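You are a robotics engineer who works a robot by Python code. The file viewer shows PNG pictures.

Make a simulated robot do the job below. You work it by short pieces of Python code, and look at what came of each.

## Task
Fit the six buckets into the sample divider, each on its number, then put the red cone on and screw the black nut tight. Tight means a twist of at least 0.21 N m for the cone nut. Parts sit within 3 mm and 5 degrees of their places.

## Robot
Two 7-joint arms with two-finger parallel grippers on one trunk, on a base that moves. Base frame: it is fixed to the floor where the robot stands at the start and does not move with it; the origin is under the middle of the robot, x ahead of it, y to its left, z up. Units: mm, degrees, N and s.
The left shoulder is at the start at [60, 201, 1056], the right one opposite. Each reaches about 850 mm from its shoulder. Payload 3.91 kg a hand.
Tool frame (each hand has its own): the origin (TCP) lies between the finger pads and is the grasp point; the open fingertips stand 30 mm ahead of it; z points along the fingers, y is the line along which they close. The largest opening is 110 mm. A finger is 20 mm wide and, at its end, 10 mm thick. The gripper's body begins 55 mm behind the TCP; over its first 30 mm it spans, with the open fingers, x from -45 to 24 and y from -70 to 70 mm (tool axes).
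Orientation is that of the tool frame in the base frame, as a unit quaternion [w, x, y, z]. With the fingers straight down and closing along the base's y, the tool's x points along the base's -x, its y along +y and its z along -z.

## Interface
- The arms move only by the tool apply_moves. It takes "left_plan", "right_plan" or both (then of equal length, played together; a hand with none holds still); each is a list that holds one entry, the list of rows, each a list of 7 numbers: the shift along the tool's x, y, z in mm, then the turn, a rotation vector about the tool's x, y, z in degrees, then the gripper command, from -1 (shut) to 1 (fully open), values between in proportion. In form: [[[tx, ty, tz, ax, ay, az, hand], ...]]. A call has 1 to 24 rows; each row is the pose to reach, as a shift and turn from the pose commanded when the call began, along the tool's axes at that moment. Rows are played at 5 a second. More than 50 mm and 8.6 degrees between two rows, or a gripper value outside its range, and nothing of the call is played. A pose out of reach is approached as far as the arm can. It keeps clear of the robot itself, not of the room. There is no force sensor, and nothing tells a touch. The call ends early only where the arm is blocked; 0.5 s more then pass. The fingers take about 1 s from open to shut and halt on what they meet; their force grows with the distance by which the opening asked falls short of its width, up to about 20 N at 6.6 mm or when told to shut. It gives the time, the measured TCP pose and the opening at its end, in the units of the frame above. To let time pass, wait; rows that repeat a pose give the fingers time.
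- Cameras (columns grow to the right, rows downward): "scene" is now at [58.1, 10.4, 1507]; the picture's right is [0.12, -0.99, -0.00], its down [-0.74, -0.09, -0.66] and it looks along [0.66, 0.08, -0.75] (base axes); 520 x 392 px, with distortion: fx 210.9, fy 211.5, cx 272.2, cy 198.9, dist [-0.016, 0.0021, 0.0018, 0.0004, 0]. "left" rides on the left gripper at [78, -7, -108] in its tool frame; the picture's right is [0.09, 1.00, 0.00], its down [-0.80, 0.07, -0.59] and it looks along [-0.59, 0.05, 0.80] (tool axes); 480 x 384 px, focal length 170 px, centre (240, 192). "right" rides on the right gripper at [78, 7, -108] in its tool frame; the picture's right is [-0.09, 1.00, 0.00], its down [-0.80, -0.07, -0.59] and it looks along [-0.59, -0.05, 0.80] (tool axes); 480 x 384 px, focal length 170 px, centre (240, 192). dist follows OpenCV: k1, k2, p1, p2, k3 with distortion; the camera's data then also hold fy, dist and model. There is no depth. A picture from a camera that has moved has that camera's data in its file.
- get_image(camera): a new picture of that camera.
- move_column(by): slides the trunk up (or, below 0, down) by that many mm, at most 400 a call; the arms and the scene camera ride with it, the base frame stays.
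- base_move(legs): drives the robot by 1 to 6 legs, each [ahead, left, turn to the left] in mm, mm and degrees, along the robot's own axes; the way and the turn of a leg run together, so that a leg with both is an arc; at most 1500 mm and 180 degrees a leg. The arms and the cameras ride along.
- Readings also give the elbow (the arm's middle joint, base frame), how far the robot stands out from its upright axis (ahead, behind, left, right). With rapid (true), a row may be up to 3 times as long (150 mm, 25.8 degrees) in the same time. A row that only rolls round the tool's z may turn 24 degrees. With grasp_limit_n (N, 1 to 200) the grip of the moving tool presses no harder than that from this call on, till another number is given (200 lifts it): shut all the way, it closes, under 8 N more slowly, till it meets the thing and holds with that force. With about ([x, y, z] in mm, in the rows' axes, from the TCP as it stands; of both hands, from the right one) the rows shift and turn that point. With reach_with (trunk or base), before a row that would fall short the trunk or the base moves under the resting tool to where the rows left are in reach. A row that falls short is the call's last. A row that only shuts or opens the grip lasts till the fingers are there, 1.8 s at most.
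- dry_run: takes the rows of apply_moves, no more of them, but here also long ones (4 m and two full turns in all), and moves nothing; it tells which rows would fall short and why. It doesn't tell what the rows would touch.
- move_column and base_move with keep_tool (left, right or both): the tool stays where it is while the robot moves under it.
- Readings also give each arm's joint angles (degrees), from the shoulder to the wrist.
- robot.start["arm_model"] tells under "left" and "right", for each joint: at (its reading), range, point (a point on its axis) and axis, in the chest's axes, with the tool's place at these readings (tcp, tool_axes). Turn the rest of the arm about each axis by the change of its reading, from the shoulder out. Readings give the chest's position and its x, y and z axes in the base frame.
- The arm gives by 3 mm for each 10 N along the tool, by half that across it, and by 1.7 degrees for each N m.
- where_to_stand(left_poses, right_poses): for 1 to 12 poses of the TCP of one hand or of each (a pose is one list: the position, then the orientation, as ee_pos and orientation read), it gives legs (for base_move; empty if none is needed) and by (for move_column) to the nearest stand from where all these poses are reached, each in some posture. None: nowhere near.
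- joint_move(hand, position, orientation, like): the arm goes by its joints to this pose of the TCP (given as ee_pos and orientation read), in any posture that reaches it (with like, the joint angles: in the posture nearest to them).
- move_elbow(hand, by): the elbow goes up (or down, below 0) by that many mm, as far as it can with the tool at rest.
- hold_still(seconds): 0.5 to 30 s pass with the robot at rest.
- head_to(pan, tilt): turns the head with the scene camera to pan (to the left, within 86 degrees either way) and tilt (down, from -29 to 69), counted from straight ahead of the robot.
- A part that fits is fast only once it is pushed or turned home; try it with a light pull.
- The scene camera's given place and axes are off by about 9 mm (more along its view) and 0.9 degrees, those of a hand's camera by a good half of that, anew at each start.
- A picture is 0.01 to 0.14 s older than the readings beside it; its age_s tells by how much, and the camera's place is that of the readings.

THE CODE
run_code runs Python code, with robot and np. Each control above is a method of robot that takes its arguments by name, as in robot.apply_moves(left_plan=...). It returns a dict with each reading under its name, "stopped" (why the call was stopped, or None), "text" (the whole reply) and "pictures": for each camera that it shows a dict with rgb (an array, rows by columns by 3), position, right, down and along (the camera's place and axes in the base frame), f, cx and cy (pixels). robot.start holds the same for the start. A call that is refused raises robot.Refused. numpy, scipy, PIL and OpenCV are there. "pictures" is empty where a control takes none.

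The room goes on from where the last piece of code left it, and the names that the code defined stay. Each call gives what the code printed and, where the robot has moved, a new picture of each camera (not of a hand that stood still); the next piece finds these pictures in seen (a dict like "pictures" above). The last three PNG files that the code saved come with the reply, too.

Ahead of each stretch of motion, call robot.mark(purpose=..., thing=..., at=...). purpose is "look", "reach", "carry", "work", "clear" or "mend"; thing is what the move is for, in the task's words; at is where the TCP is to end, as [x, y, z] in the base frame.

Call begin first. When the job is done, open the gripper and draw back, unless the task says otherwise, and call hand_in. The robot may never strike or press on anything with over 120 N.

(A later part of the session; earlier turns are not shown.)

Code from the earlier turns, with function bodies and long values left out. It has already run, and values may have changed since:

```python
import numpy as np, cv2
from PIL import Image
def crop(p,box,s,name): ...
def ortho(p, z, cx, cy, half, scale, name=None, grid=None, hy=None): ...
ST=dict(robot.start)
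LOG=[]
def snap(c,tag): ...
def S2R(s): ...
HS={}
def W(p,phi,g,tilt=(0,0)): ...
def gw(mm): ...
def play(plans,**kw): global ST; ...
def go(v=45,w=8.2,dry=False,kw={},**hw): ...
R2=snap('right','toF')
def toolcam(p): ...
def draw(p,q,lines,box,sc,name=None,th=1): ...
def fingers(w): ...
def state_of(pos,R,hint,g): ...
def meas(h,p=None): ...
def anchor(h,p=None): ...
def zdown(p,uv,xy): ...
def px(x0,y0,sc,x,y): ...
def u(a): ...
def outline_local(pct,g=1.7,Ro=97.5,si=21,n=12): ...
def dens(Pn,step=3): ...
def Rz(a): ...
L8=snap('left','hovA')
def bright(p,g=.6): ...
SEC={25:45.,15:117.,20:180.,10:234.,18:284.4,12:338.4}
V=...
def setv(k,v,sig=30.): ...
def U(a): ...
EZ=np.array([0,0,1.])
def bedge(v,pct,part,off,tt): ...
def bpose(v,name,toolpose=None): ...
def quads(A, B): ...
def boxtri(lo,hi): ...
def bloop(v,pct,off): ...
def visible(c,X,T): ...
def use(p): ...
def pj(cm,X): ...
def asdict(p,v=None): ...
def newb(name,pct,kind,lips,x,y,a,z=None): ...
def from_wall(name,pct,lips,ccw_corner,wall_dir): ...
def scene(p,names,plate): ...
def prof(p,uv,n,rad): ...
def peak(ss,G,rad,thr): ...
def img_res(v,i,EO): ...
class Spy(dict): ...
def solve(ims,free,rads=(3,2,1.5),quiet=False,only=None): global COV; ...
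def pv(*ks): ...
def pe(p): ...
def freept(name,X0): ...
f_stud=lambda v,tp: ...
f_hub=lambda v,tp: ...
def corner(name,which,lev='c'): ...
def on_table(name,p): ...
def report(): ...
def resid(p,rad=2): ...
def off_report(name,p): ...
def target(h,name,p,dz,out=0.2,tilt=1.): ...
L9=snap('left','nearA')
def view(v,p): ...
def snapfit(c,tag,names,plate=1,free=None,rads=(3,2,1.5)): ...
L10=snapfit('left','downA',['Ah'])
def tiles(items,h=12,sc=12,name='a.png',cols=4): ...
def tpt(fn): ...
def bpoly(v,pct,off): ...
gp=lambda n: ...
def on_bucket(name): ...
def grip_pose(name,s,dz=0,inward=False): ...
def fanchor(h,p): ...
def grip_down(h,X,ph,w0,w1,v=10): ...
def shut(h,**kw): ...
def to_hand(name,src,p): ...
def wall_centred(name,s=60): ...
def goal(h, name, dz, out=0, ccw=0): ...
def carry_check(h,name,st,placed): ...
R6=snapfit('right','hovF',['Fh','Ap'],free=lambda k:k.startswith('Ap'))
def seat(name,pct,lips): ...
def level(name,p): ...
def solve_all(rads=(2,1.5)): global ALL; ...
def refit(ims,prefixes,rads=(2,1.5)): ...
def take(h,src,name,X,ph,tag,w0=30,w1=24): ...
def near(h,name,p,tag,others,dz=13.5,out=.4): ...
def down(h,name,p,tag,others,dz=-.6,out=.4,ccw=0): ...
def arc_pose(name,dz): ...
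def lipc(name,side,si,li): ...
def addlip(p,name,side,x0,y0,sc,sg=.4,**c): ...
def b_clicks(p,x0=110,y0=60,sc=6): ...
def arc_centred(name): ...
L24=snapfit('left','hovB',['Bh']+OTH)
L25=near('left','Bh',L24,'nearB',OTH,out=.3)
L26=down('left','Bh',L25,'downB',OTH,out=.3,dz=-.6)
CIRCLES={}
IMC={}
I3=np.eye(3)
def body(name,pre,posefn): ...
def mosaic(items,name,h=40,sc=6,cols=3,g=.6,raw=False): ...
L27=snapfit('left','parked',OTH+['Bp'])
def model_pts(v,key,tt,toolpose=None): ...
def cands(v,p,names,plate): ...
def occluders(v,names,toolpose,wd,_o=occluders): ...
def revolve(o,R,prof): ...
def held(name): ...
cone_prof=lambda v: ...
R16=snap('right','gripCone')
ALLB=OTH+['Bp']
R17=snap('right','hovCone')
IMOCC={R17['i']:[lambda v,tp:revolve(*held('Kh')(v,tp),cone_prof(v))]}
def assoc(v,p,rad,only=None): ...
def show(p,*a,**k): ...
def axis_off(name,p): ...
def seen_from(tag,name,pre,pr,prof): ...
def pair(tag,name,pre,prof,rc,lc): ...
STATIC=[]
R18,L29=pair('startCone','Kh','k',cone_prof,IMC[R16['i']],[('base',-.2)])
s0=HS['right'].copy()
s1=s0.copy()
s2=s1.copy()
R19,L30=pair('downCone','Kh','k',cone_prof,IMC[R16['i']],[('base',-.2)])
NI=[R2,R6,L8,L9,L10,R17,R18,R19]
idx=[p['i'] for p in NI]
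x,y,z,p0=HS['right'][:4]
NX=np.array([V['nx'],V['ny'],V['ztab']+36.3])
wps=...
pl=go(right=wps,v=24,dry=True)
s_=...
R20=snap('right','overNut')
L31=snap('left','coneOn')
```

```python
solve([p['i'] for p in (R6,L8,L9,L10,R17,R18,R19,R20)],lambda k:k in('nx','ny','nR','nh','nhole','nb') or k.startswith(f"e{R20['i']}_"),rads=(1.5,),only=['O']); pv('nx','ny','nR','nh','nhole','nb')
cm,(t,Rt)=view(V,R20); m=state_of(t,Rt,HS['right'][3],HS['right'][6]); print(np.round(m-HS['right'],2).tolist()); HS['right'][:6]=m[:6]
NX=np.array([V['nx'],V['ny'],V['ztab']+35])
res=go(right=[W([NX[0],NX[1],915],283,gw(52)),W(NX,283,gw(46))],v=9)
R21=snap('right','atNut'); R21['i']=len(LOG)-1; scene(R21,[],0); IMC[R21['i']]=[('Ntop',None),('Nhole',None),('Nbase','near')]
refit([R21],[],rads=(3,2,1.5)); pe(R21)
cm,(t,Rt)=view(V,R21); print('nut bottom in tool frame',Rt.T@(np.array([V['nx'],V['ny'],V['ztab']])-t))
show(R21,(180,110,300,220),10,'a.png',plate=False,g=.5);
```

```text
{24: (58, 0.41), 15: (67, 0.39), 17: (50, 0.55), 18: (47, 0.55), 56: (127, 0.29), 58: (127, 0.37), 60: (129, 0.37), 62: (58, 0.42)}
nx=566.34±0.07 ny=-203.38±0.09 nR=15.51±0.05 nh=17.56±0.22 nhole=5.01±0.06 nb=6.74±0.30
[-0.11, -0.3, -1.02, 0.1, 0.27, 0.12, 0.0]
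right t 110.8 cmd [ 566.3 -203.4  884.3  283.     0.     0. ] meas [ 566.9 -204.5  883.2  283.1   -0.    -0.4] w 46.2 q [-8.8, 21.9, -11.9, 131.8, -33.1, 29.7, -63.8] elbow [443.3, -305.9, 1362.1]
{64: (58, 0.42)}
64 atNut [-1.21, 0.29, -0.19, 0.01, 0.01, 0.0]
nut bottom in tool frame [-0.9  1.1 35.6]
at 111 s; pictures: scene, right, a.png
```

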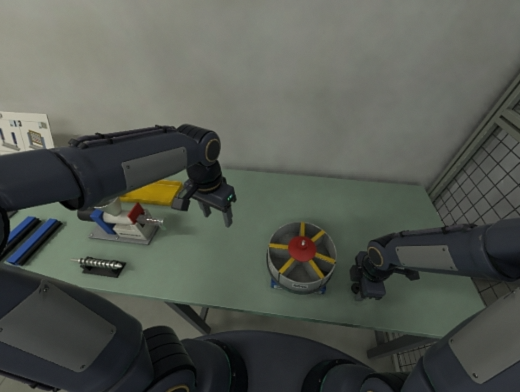

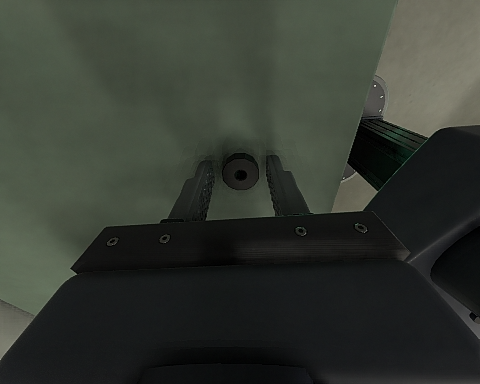

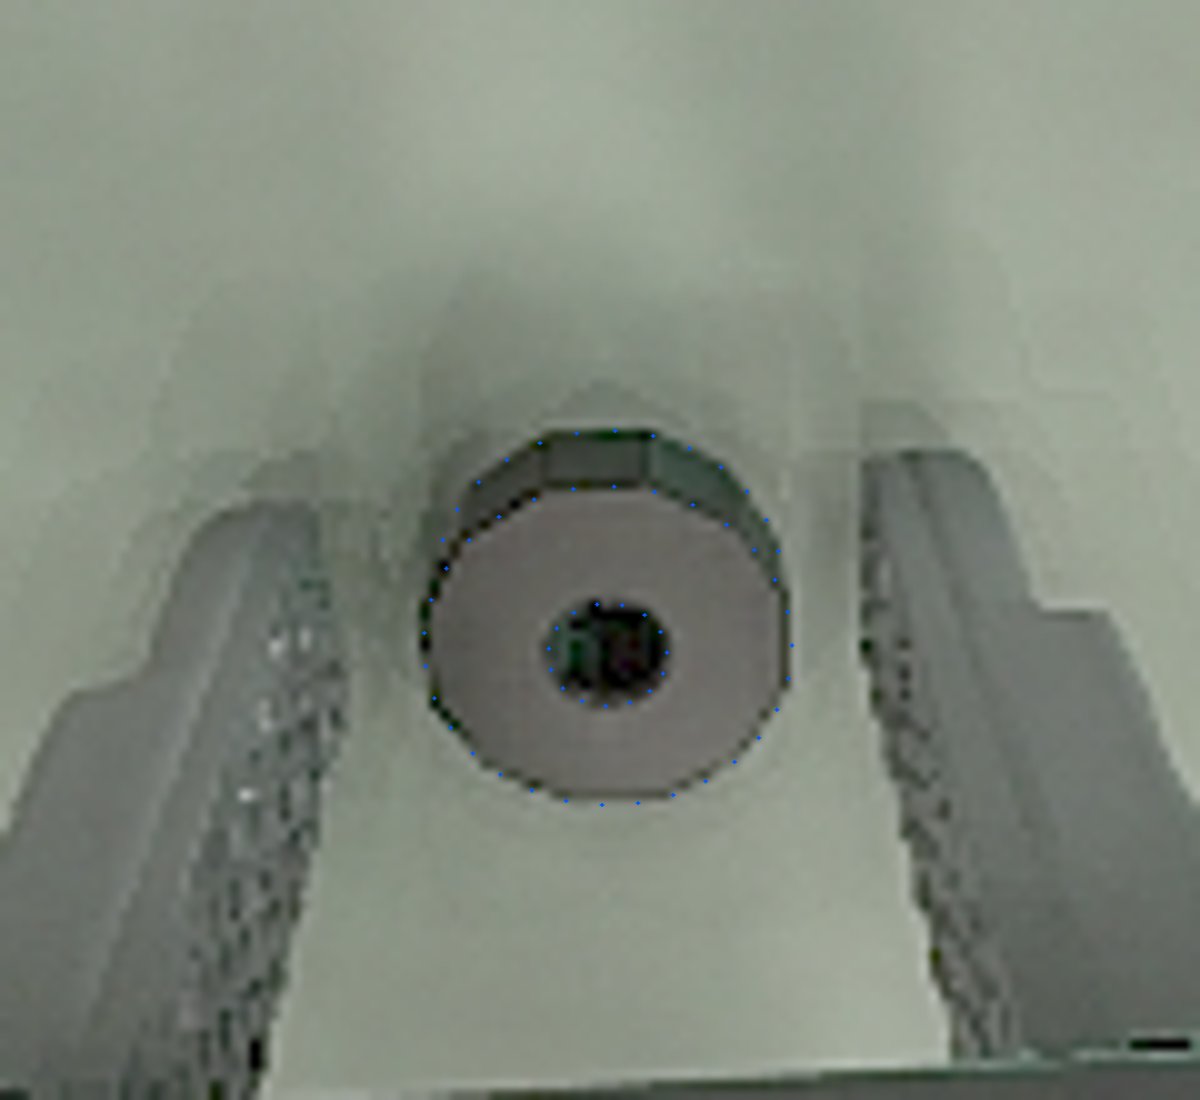

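```python
s_=HS['right'].copy(); s_[:3]+=Rt@np.array([-.9,1.1,0]); s_[6]=-1; play({'right':[s_]})
R22=snap('right','gripNut'); R22['i']=len(LOG)-1; scene(R22,[],0)
for k,val,sg in(('x',0,2),('y',0,.25),('z',-35.6,.6),('rx',0,.2),('ry',0,.4)): setv('Nh'+k,val,sg)
def nutbody(name,posefn):
    for part,(rk,hk) in dict(base=('nR','nb'),top=('nR','nh'),hole=('nhole','nh')).items():
        def fn(v,tp,rk=rk,hk=hk):
            o,R=posefn(v,tp); return o+R[:,2]*v[hk],R,v[rk]
        CIRCLES[name+part]=fn
_body=body
def body(name,pre,posefn): return nutbody(name,posefn) if pre=='n' else _body(name,pre,posefn)
body('Nh','n',held('Nh')); NRC=[('Nhtop',None),('Nhhole',None),('Nhbase','near')]; IMC[R22['i']]=NRC
refit([R22],['Nh'],rads=(2,1.5)); pv(*['Nh'+k for k in('x','y','z','rx','ry')])
show(R22,(180,110,300,220),10,'a.png',plate=False,g=.5)
HS['right'][:3]=NX+[0,0,.3]
x,y,z,p0=HS['right'][:4]; ph=390
G=np.array([V['cx'],V['cy'],V['zs']+7])-Rz(ph)@np.array([V['Nhx'],V['Nhy'],V['Nhz']]); print(G)
wps=[W([x,y,z+55],p0,-1),W([x+2,y+12,1005],p0+18,-1),W([573,-120,1055],340,-1),W([G[0]-1,G[1]-14,G[2]+9],ph-6,-1),W(G,ph,-1)]
pl=go(right=wps,v=24,dry=True)
for s_ in pl['right']: print(s_[:4],'bottom %.0f dist %.0f'%(s_[2]-35.6,np.hypot(s_[0]-V['cx'],s_[1]-V['cy'])))
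```

```text
right t 111.8 cmd [ 565.1 -202.7  884.3  283.     0.     0. ] meas [ 563.5 -204.7  883.6  283.1   -0.1   -0.3] w 31.1 q [-9.1, 21.8, -11.9, 132.1, -33.2, 29.8, -63.4] elbow [439.6, -303.6, 1356.9]
{65: (48, 0.31)}
Nhx=0.54±0.30 Nhy=-0.14±0.13 Nhz=-35.62±0.47 Nhrx=0.03±0.20 Nhry=-0.11±0.37
[ 579.6  -19.5 1047.5]
17 every row is in reach
[ 566.3 -203.4  897.8  283. ] bottom 862 dist 185
[ 566.3 -203.4  921.8  283. ] bottom 886 dist 185
[ 566.4 -203.2  945.7  283.3] bottom 910 dist 184
[ 566.9 -200.6  969.5  287.8] bottom 934 dist 182
[ 567.7 -195.6  992.4  295.5] bottom 957 dist 177
[ 568.7 -188.5 1010.6  303.7] bottom 975 dist 170
[ 569.6 -176.2 1026.1  311.9] bottom 990 dist 157
[ 570.6 -160.7 1038.9  320.1] bottom 1003 dist 142
[ 571.6 -143.7 1048.6  328.3] bottom 1013 dist 125
[ 572.6 -126.8 1054.2  336.5] bottom 1019 dist 108
[ 573.6 -111.1 1055.3  344.7] bottom 1020 dist 92
[ 574.6  -95.7 1055.7  352.9] bottom 1020 dist 77
[ 575.5  -80.1 1056.1  361.1] bottom 1020 dist 61
[ 576.6  -64.1 1056.3  369.3] bottom 1021 dist 45
[ 577.7  -47.4 1056.4  377.5] bottom 1021 dist 28
[ 578.9  -29.8 1055.3  385.6] bottom 1020 dist 11
[ 579.6  -19.5 1047.5  390. ] bottom 1012 dist 1
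at 112 s; pictures: scene, right, a.png
```

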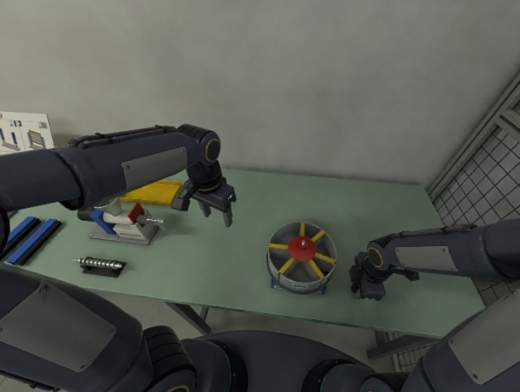

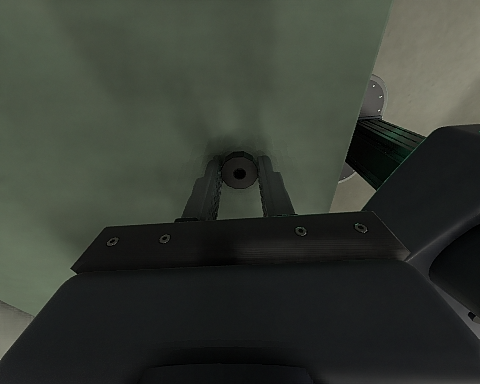

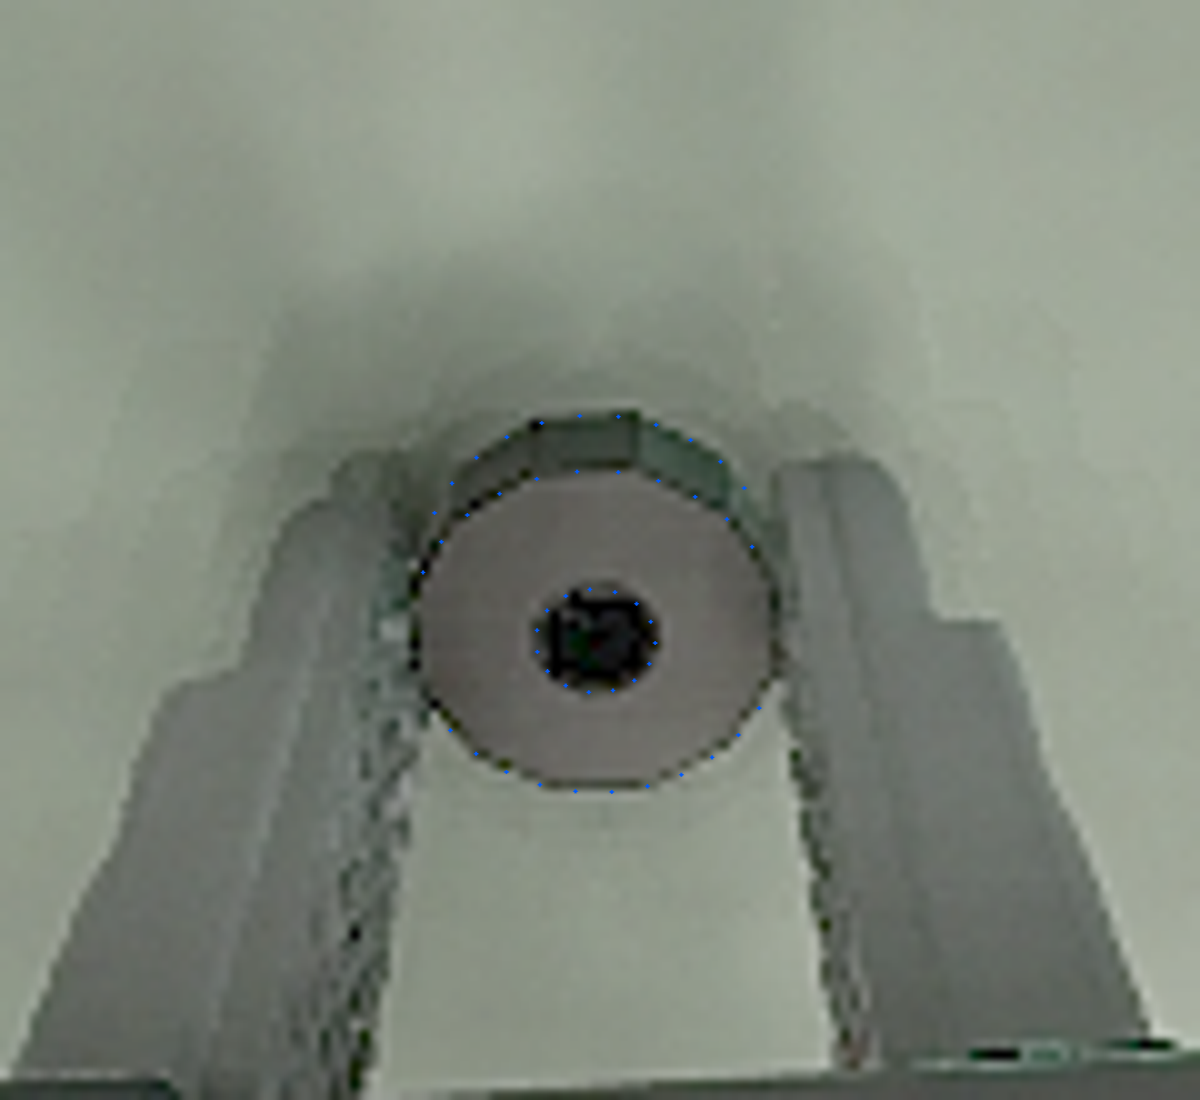

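```python
robot.mark(purpose='carry',thing='black nut',at=[580,-19,1040])
G=np.array([V['cx'],V['cy'],V['zs']+7+35.6]); wps[-2:]=[W([G[0]-1,G[1]-14,G[2]+9],ph-6,-1),W(G,ph,-1)]
go(right=wps,v=24)
for k,val,sg in(('x',V['cx'],1),('y',V['cy'],1),('z',V['zh'],1)): setv('Kp'+k,val,sg)
kp=lambda v,tp:(np.array([v['Kpx'],v['Kpy'],v['Kpz']]),I3); body('Kp','k',kp)
STATIC[:]=[lambda v,tp:revolve(*kp(v,tp),cone_prof(v))]
nut_prof=lambda v:[(0,v['nb']+.7),(v['nR']-.9,v['nb']+.7),(v['nR']-.9,v['nh']-.7),(0,v['nh']-.7)]
KP=[('Kpbase',-.3),('Kptop',None),('Kpneck','near')]
scene(L31,ALLB,1); IMC[L31['i']]=KP+[('Kphole',None)]; IMOCC[L31['i']]=list(STATIC); refit([L31],[],rads=(2,),); refit([L31],['Kp']); pv('Kpx','Kpy','Kpz','cx','cy','zh')
def npair(tag,free=()):
    pr=snap('right',tag); pr['i']=len(LOG)-1; scene(pr,ALLB,1); IMC[pr['i']]=NRC+KP; IMOCC[pr['i']]=[lambda v,tp:revolve(*held('Nh')(v,tp),nut_prof(v))]+STATIC
    pl_=snap('left',tag); pl_['i']=len(LOG)-1; scene(pl_,ALLB,1); t_=f"NL{pl_['i']}"
    IMOCC[pl_['i']]=seen_from(t_,'Nh','n',pr,nut_prof)+STATIC; IMC[pl_['i']]=KP
    refit([pr],[],rads=(3,2,1.5)); refit([pl_],[],rads=(2,1.5)); IMC[pl_['i']]=KP+[(t_+'top',None),(t_+'base','near')]
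    pe(pr); axis_off('Nh',pr); return pr,pl_
R23,L32=npair('hovNut')
show(R23,(170,90,310,220),10,'a.png',g=.6); show(L32,(0,135,110,225),13,'b.png',g=.6);
```

```text
right t 116.4 cmd [ 580.1  -19.3 1047.4  390.     0.     0. ] meas [ 578.7  -18.9 1045.5  389.9   -0.3   -0.2] w 31.1 q [-21.8, 23.6, 16.2, 103.6, -24.4, 68.4, -148.4] elbow [439.9, -272.1, 1364.1]
{63: (323, 0.53)}
{63: (329, 0.28)}
Kpx=580.21±0.26 Kpy=-20.16±0.55 Kpz=964.93±0.50 cx=580.13 cy=-19.33 zh=965.02
{66: (412, 0.68)}
{67: (296, 0.27)}
66 hovNut [-0.78, -0.08, 0.3, 0.15, 0.17, 0.2]
Nh base rel. stud top [-0.15, 0.57, 5.56] axis lean [-0.04, 0.09]
at 116 s; pictures: scene, right, a.png, b.png
```

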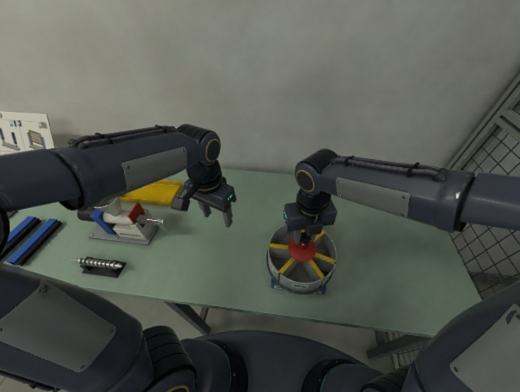

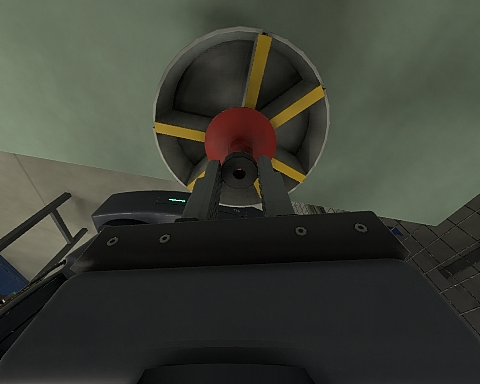

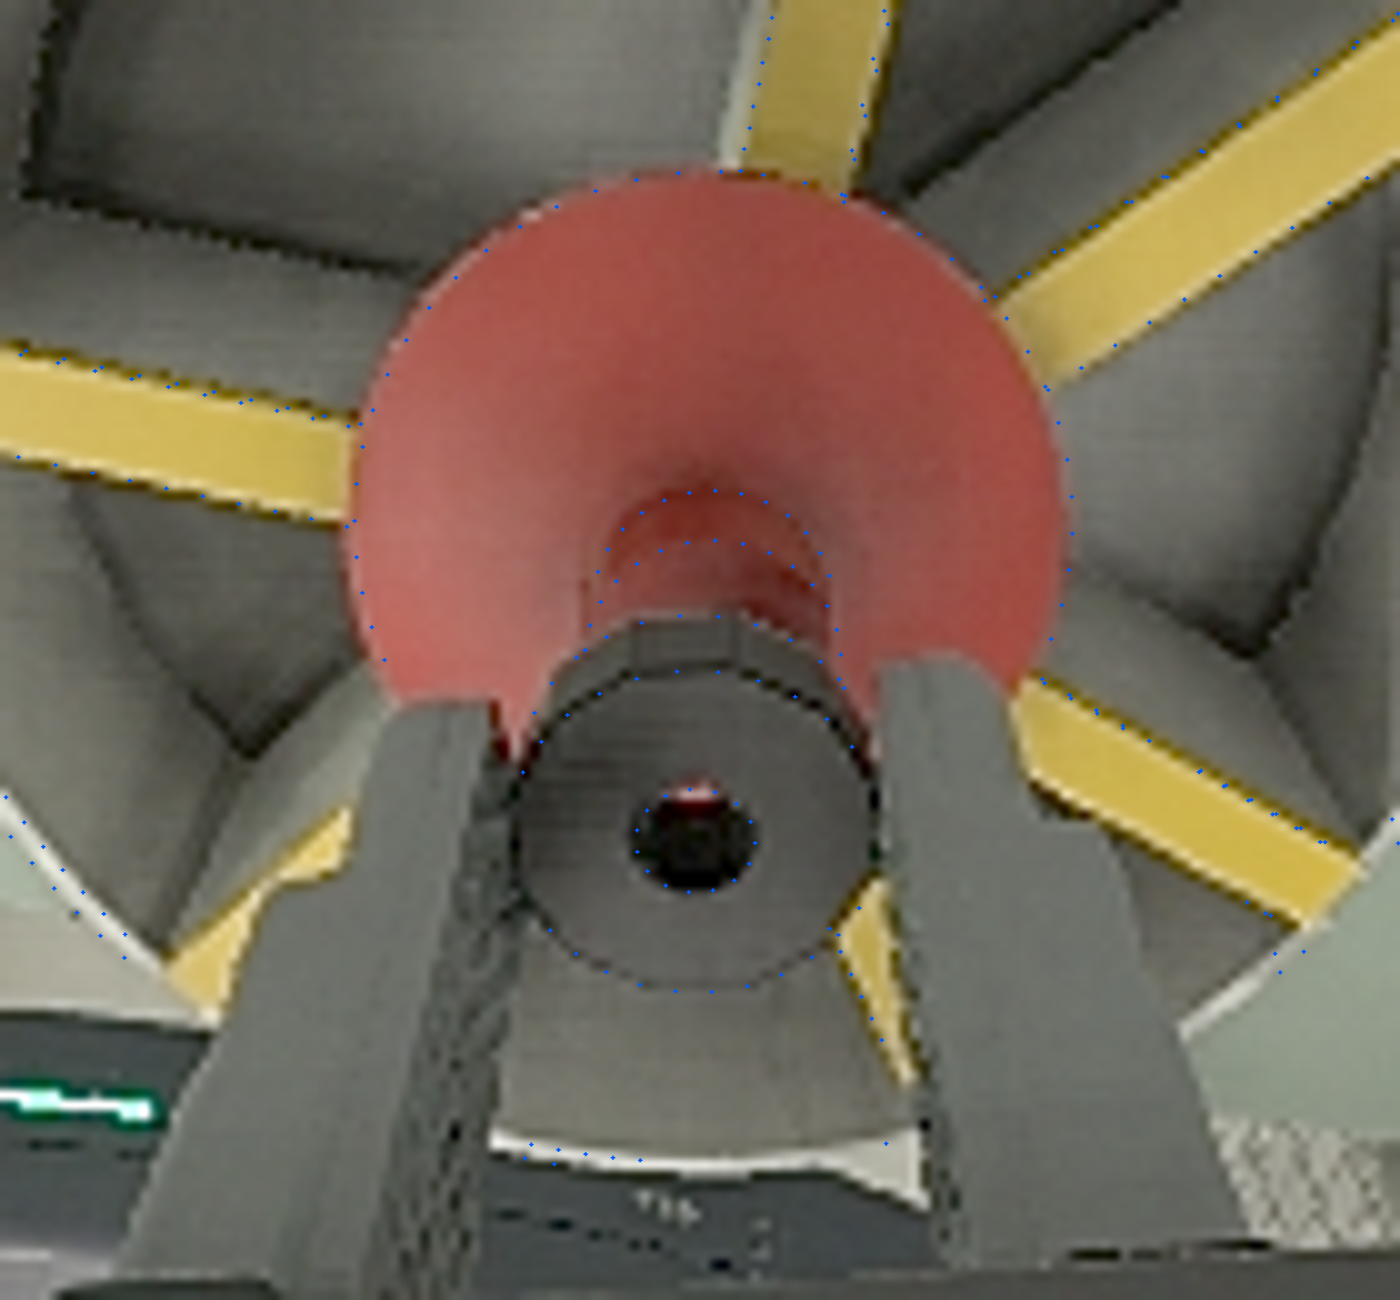

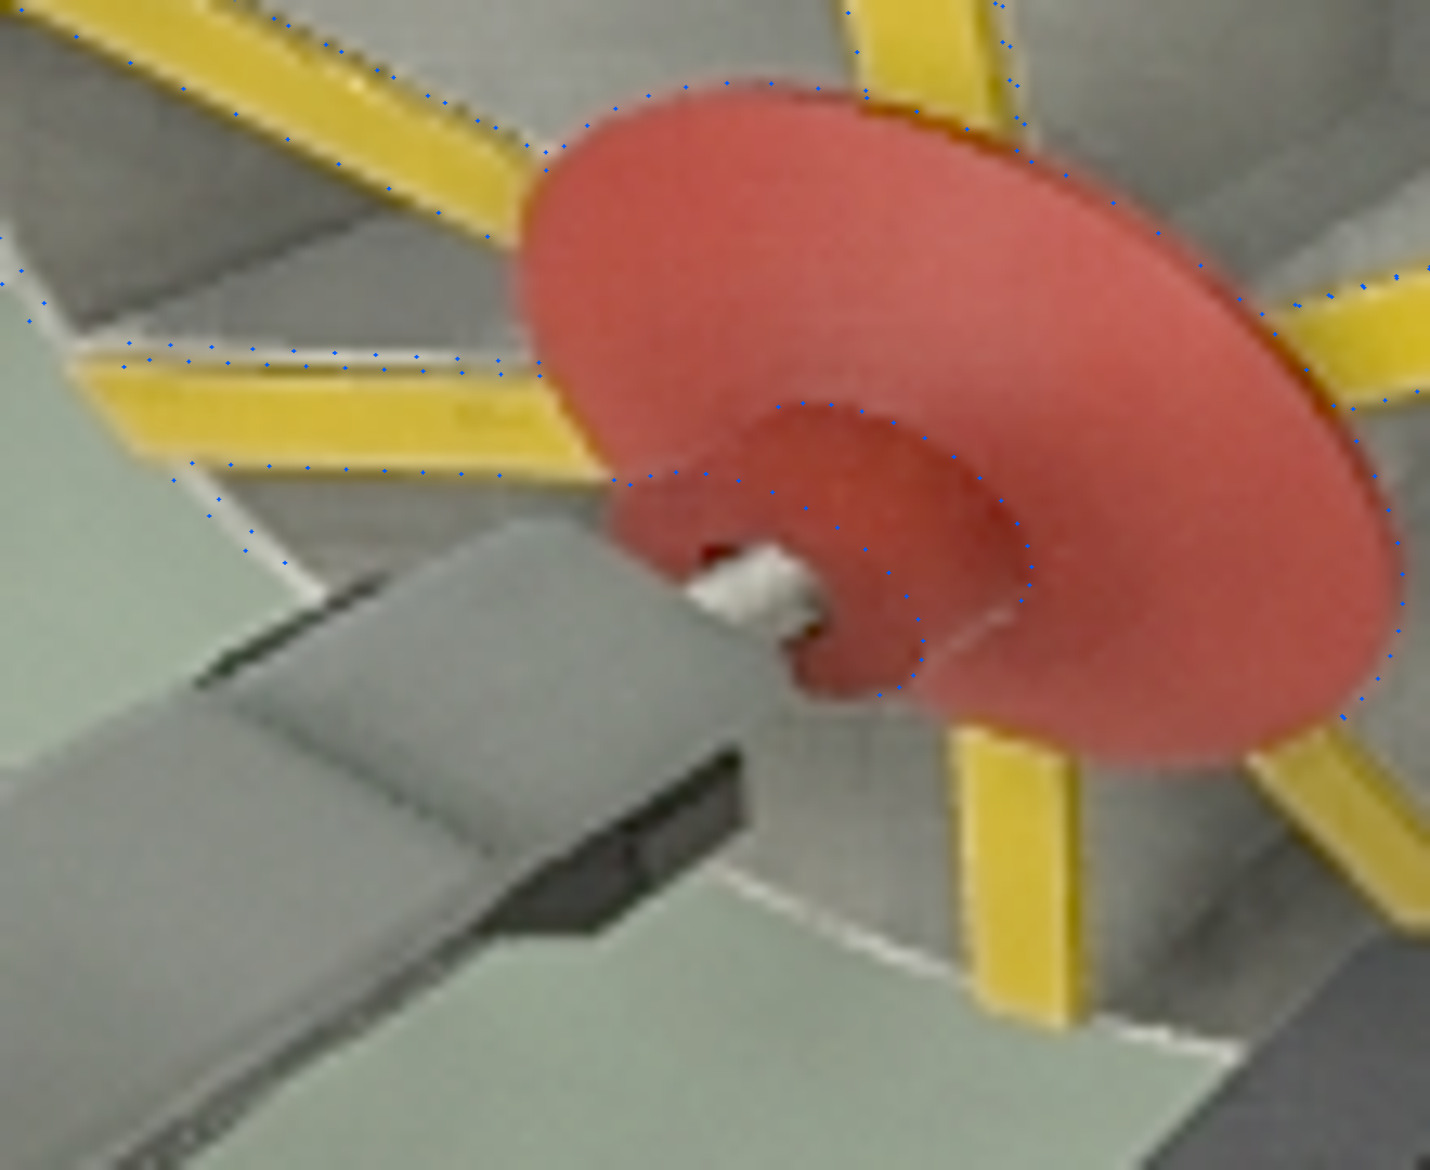

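```python
setv('Kpy',V['cy'],.7);setv('Kpx',V['cx'],.7)
for j in range(6): V[f"e{R23['i']}_{j}"]=0
refit([R23,L31,L32],['Kp'],rads=(3,2,1.5,1.5)); pv('Kpx','Kpy','Kpz'); pe(R23); axis_off('Nh',R23)
def gon(o,R,r_,z,a0=15): return o+r_*U(a0+np.arange(0,361,30.))@R.T+z*R[:,2]
def nutlines(pr):
    tp=view(V,pr)[1]; o,R=held('Nh')(V,tp); A=gon(o,R,16,V['nb']);B=gon(o,R,16,V['nh'])
    C=np.array([V['cx'],V['cy'],0]); t,Rt=tp; wd=pr['st']['right_width']
    F=[(np.array([[10,sg*(wd/2+10),8],[10,sg*(wd/2+10),30],[-10,sg*(wd/2+10),30],[-10,sg*(wd/2+10),8]])@Rt.T+t,(0,255,0)) for sg in(-1,1)]
    return [(A,(0,90,255)),(B,(0,90,255)),(C+4*U(np.arange(0,361,20.))+V['zs']*EZ,(255,255,0)),(C+4*U(np.arange(0,361,20.))+(V['zh']+V['kh'])*EZ,(255,255,0))]+F
draw(bright(L32),asdict(L32),nutlines(R23),(0,160,85,225),17,'b.png')
show(R23,(140,20,340,220),7,'a.png',g=.6);
```

```text
{66: (409, 0.57), 63: (327, 0.28), 67: (296, 0.27)}
Kpx=580.10±0.09 Kpy=-19.09±0.13 Kpz=965.61±0.17
66 hovNut [-0.92, 0.19, 0.38, 0.09, 0.1, 0.17]
Nh base rel. stud top [-0.24, 0.8, 5.64] axis lean [-0.11, 0.15]
at 116 s; pictures: b.png, a.png
```

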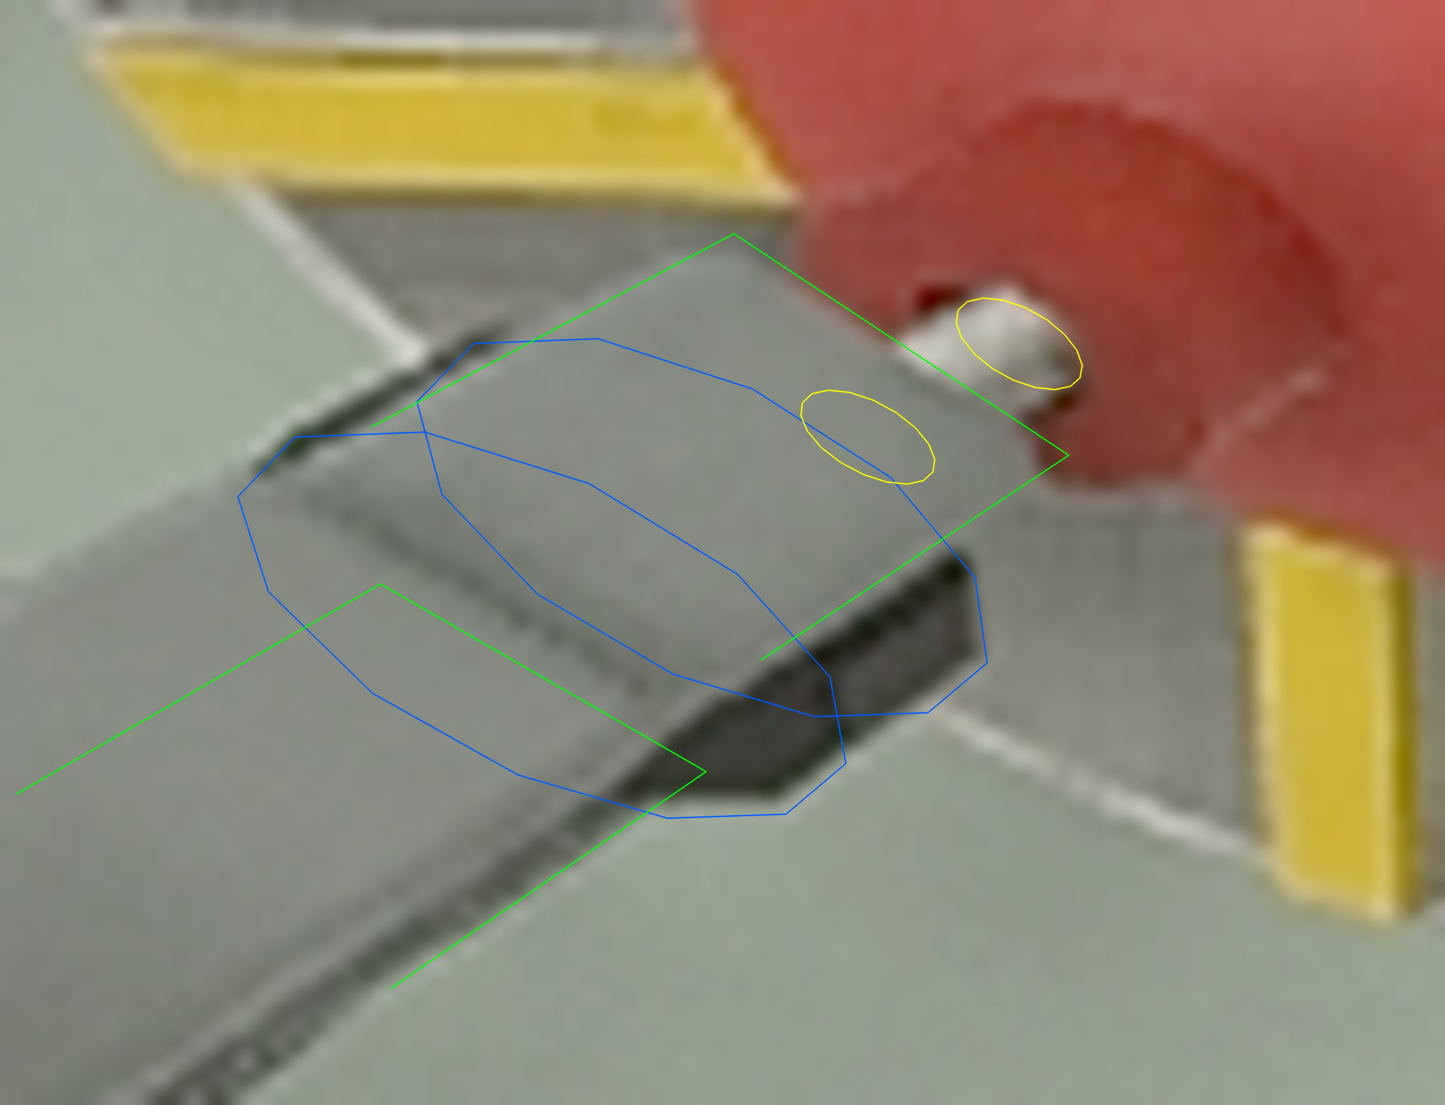

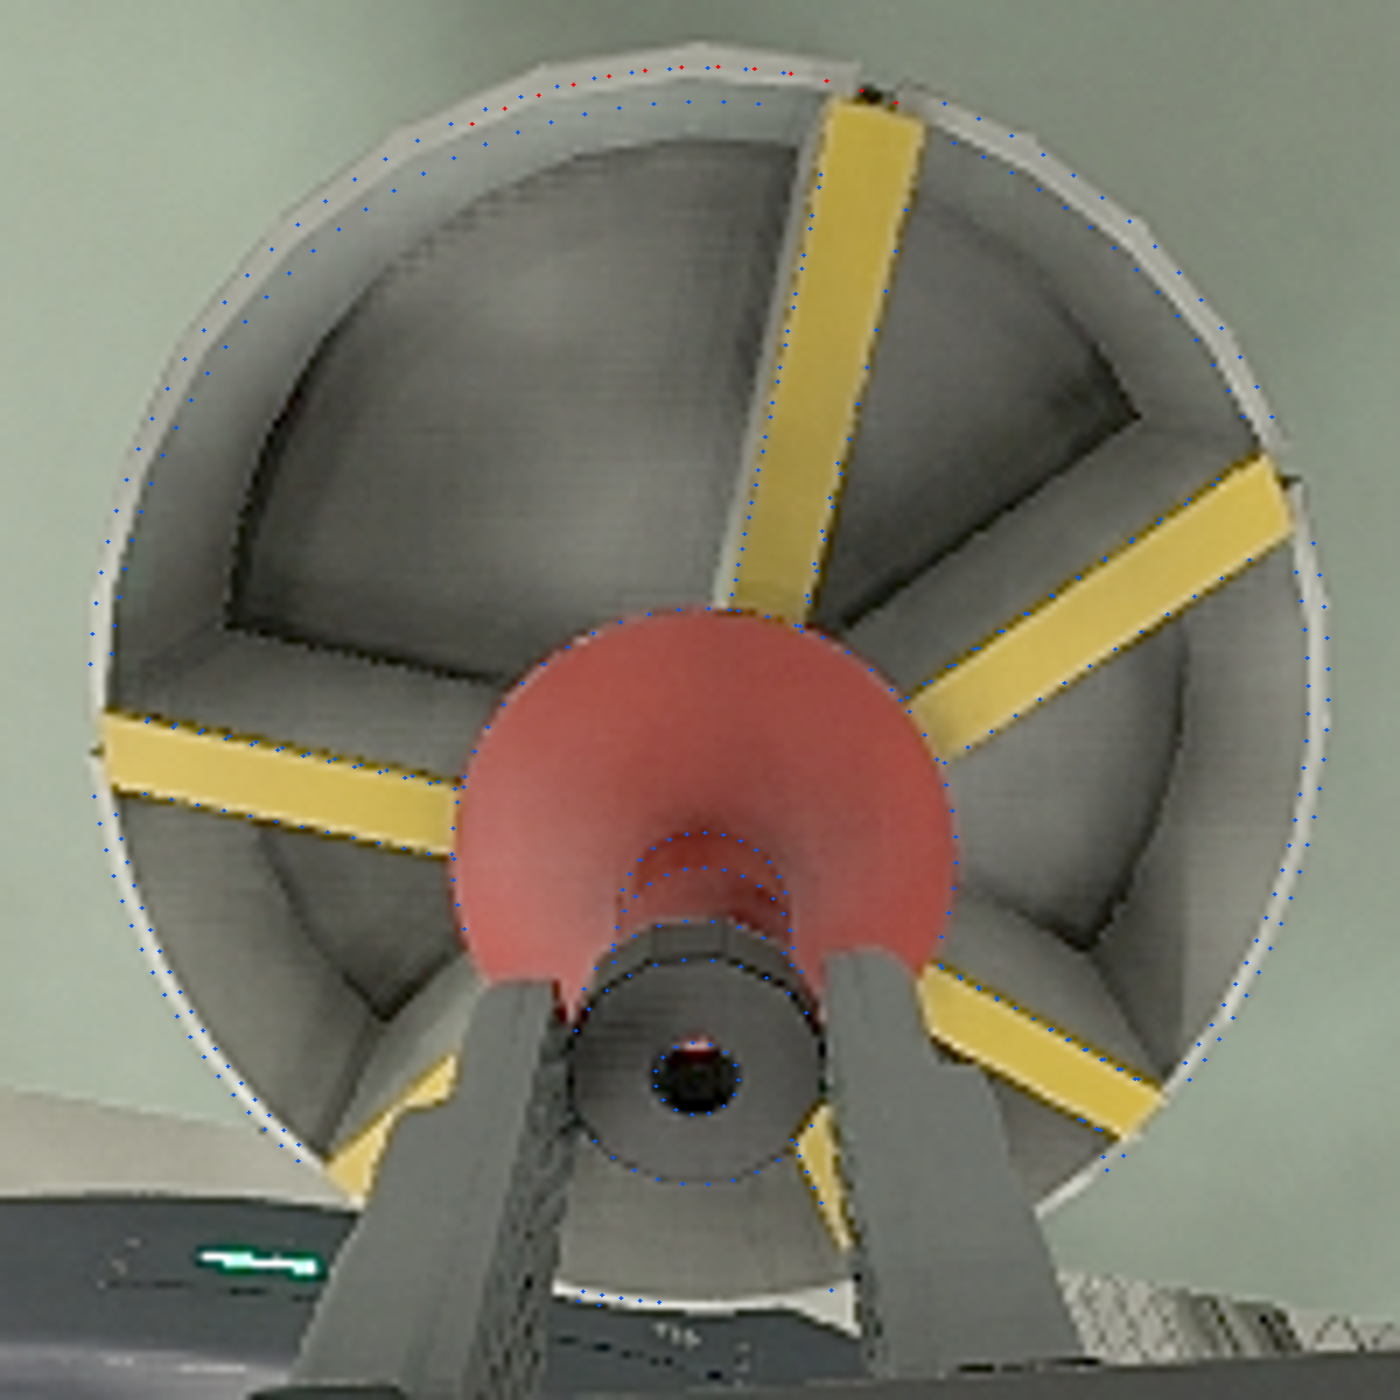

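```python
am=V['a0']+SEC[25]; V['Dpx'],V['Dpy']=(np.array([V['cx'],V['cy'],0])+1.2*u(am))[:2]
refit([R23],['Dp'],rads=(3,2,1.5))
ims=[L24,L25,L26,L27,L31,L32,R17,R18,R19,R23]
refit(ims,ALLB+['Kp'],rads=(2,1.5))
for n in ALLB: off_report(n,R23)
pv('Kpx','Kpy','Kpz'); pe(R23); axis_off('Nh',R23)
draw(bright(L32),asdict(L32),nutlines(R23),(0,160,85,225),17,'b.png')
show(R23,(140,20,340,220),7,'a.png',g=.6);
```

```text
{66: (424, 0.52)}
{49: (288, 0.35), 50: (314, 0.37), 51: (275, 0.48), 53: (334, 0.29), 63: (328, 0.26), 67: (297, 0.27), 56: (476, 0.33), 58: (462, 0.32), 60: (460, 0.47), 66: (425, 0.54)}
Ap offset at middle (out,ccw,up) [-0.11, 0.03, -0.11] tilt,yaw [0.13, -0.29, 0.44]
   gaps ccw rib [1.34, 0.75] cw rib [0.96, 1.56] rim [1.01, 0.79, 0.52] heights [-0.3, 0.1, -0.3, -0.1, 0.1]
Fp offset at middle (out,ccw,up) [0.79, -0.29, -0.65] tilt,yaw [-0.1, 0.19, -0.36]
   gaps ccw rib [1.5, 1.99] cw rib [1.43, 0.93] rim [-0.11, -0.12, -0.06] heights [-0.5, -0.8, -0.5, -0.7, -0.8]
Ep offset at middle (out,ccw,up) [0.07, 0.52, -0.68] tilt,yaw [-0.25, 0.39, 0.0]
   gaps ccw rib [0.81, 0.81] cw rib [1.7, 1.7] rim [0.34, 0.6, 0.88] heights [-0.4, -1.1, -0.4, -0.6, -0.9]
Cp offset at middle (out,ccw,up) [0.64, -0.54, -0.11] tilt,yaw [-0.04, 0.13, 0.01]
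   gaps ccw rib [1.96, 1.94] cw rib [0.94, 0.96] rim [0.26, 0.03, -0.12] heights [-0.0, -0.2, -0.0, -0.2, -0.2]
Dp offset at middle (out,ccw,up) [-0.17, -0.47, -0.19] tilt,yaw [0.1, 0.09, 0.4]
   gaps ccw rib [1.57, 1.04] cw rib [0.63, 1.16] rim [1.41, 0.84, 0.18] heights [-0.1, -0.1, -0.2, -0.3, -0.3]
Bp offset at middle (out,ccw,up) [-0.0, -0.52, 0.26] tilt,yaw [-0.03, 0.06, -0.27]
   gaps ccw rib [1.51, 1.89] cw rib [0.92, 0.55] rim [0.77, 0.67, 0.57] heights [0.3, 0.2, 0.3, 0.3, 0.2]
Kpx=580.16±0.12 Kpy=-19.23±0.15 Kpz=965.28±0.20
66 hovNut [-0.95, 0.1, -0.29, -0.01, 0.15, 0.15]
Nh base rel. stud top [-0.3, 0.65, 4.97] axis lean [-0.06, 0.25]
at 116 s; pictures: b.png, a.png
```

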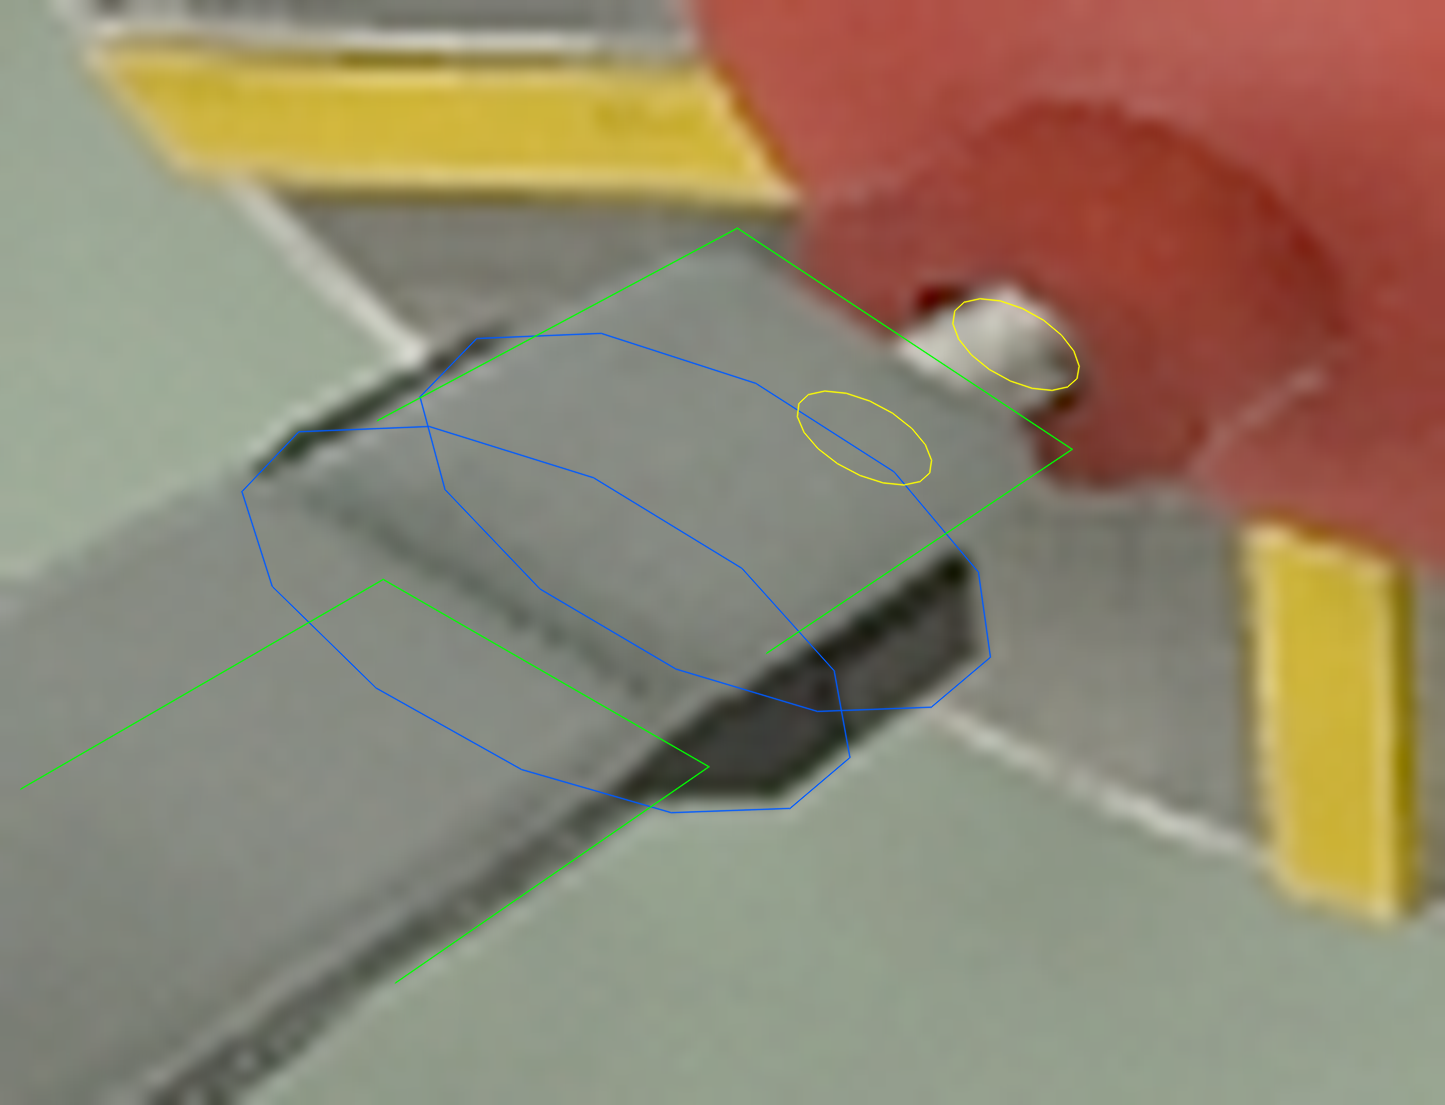

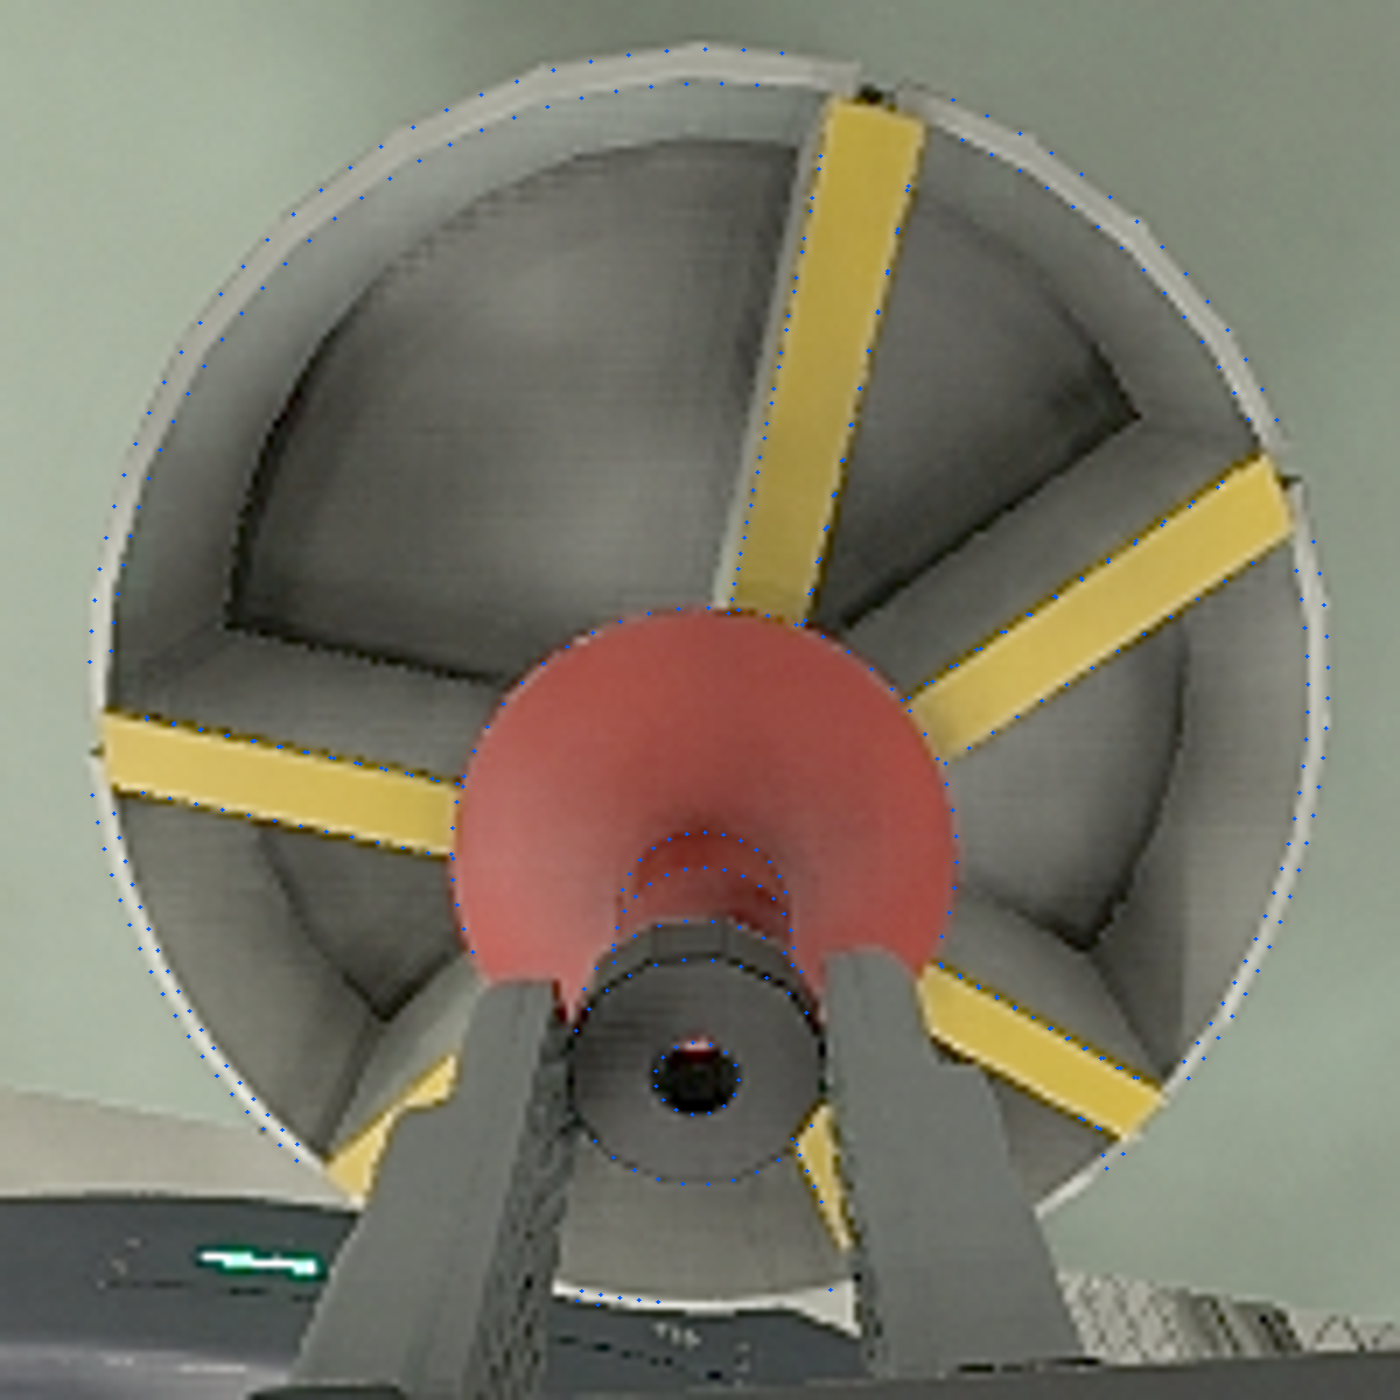

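```python
pr,pl_=npair('hover2')
print(pr['i'],pl_['i'])
print(ST['text'])
crop(pr,(140,100,340,300),4,'a.png')
draw(pl_,asdict(pl_),nutlines(pr),(0,130,130,250),7,'b.png')
```

```text
{68: (425, 0.54)}
{69: (295, 0.28)}
68 hover2 [-0.96, 0.13, -0.29, -0.02, 0.15, 0.15]
Nh base rel. stud top [-0.31, 0.67, 4.97] axis lean [-0.07, 0.26]
68 69
clock: 116.4
left_ee_pos: [544.8, 213.6, 1071.3]
left_orientation: [-0.001, 0.069, 0.998, 0.001]
left_width: 60.5
left_joint angles: [-33.9, 10.6, -22.5, 105.0, -16.9, 70.1, -2.0]
left_elbow: [251.5, 241.6, 1382.1]
right_ee_pos: [578.7, -18.9, 1045.5]
right_orientation: [0.003, 0.966, 0.258, 0.001]
right_width: 31.1
right_joint angles: [-21.8, 23.6, 16.2, 103.6, -24.4, 68.4, -148.4]
right_elbow: [439.9, -272.1, 1364.1]
right joints allow a turn about the tool's z of: [360.0, -30.0]
trunk travel left (down, up): [-502.0, 88.0]
robot x, y, heading: [202.8, -57.5, 12.4]
stands out: [478.0, 287.0, 348.0, 331.0]
chest position: [203.1, -56.6, 1058.1]
chest axes: [[0.9778, 0.2094, -0.0015], [-0.2094, 0.9778, -0.0003], [0.0014, 0.0006, 1.0]]
head pan, tilt: [6.9, 48.4]
at 116 s; pictures: a.png, b.png
```

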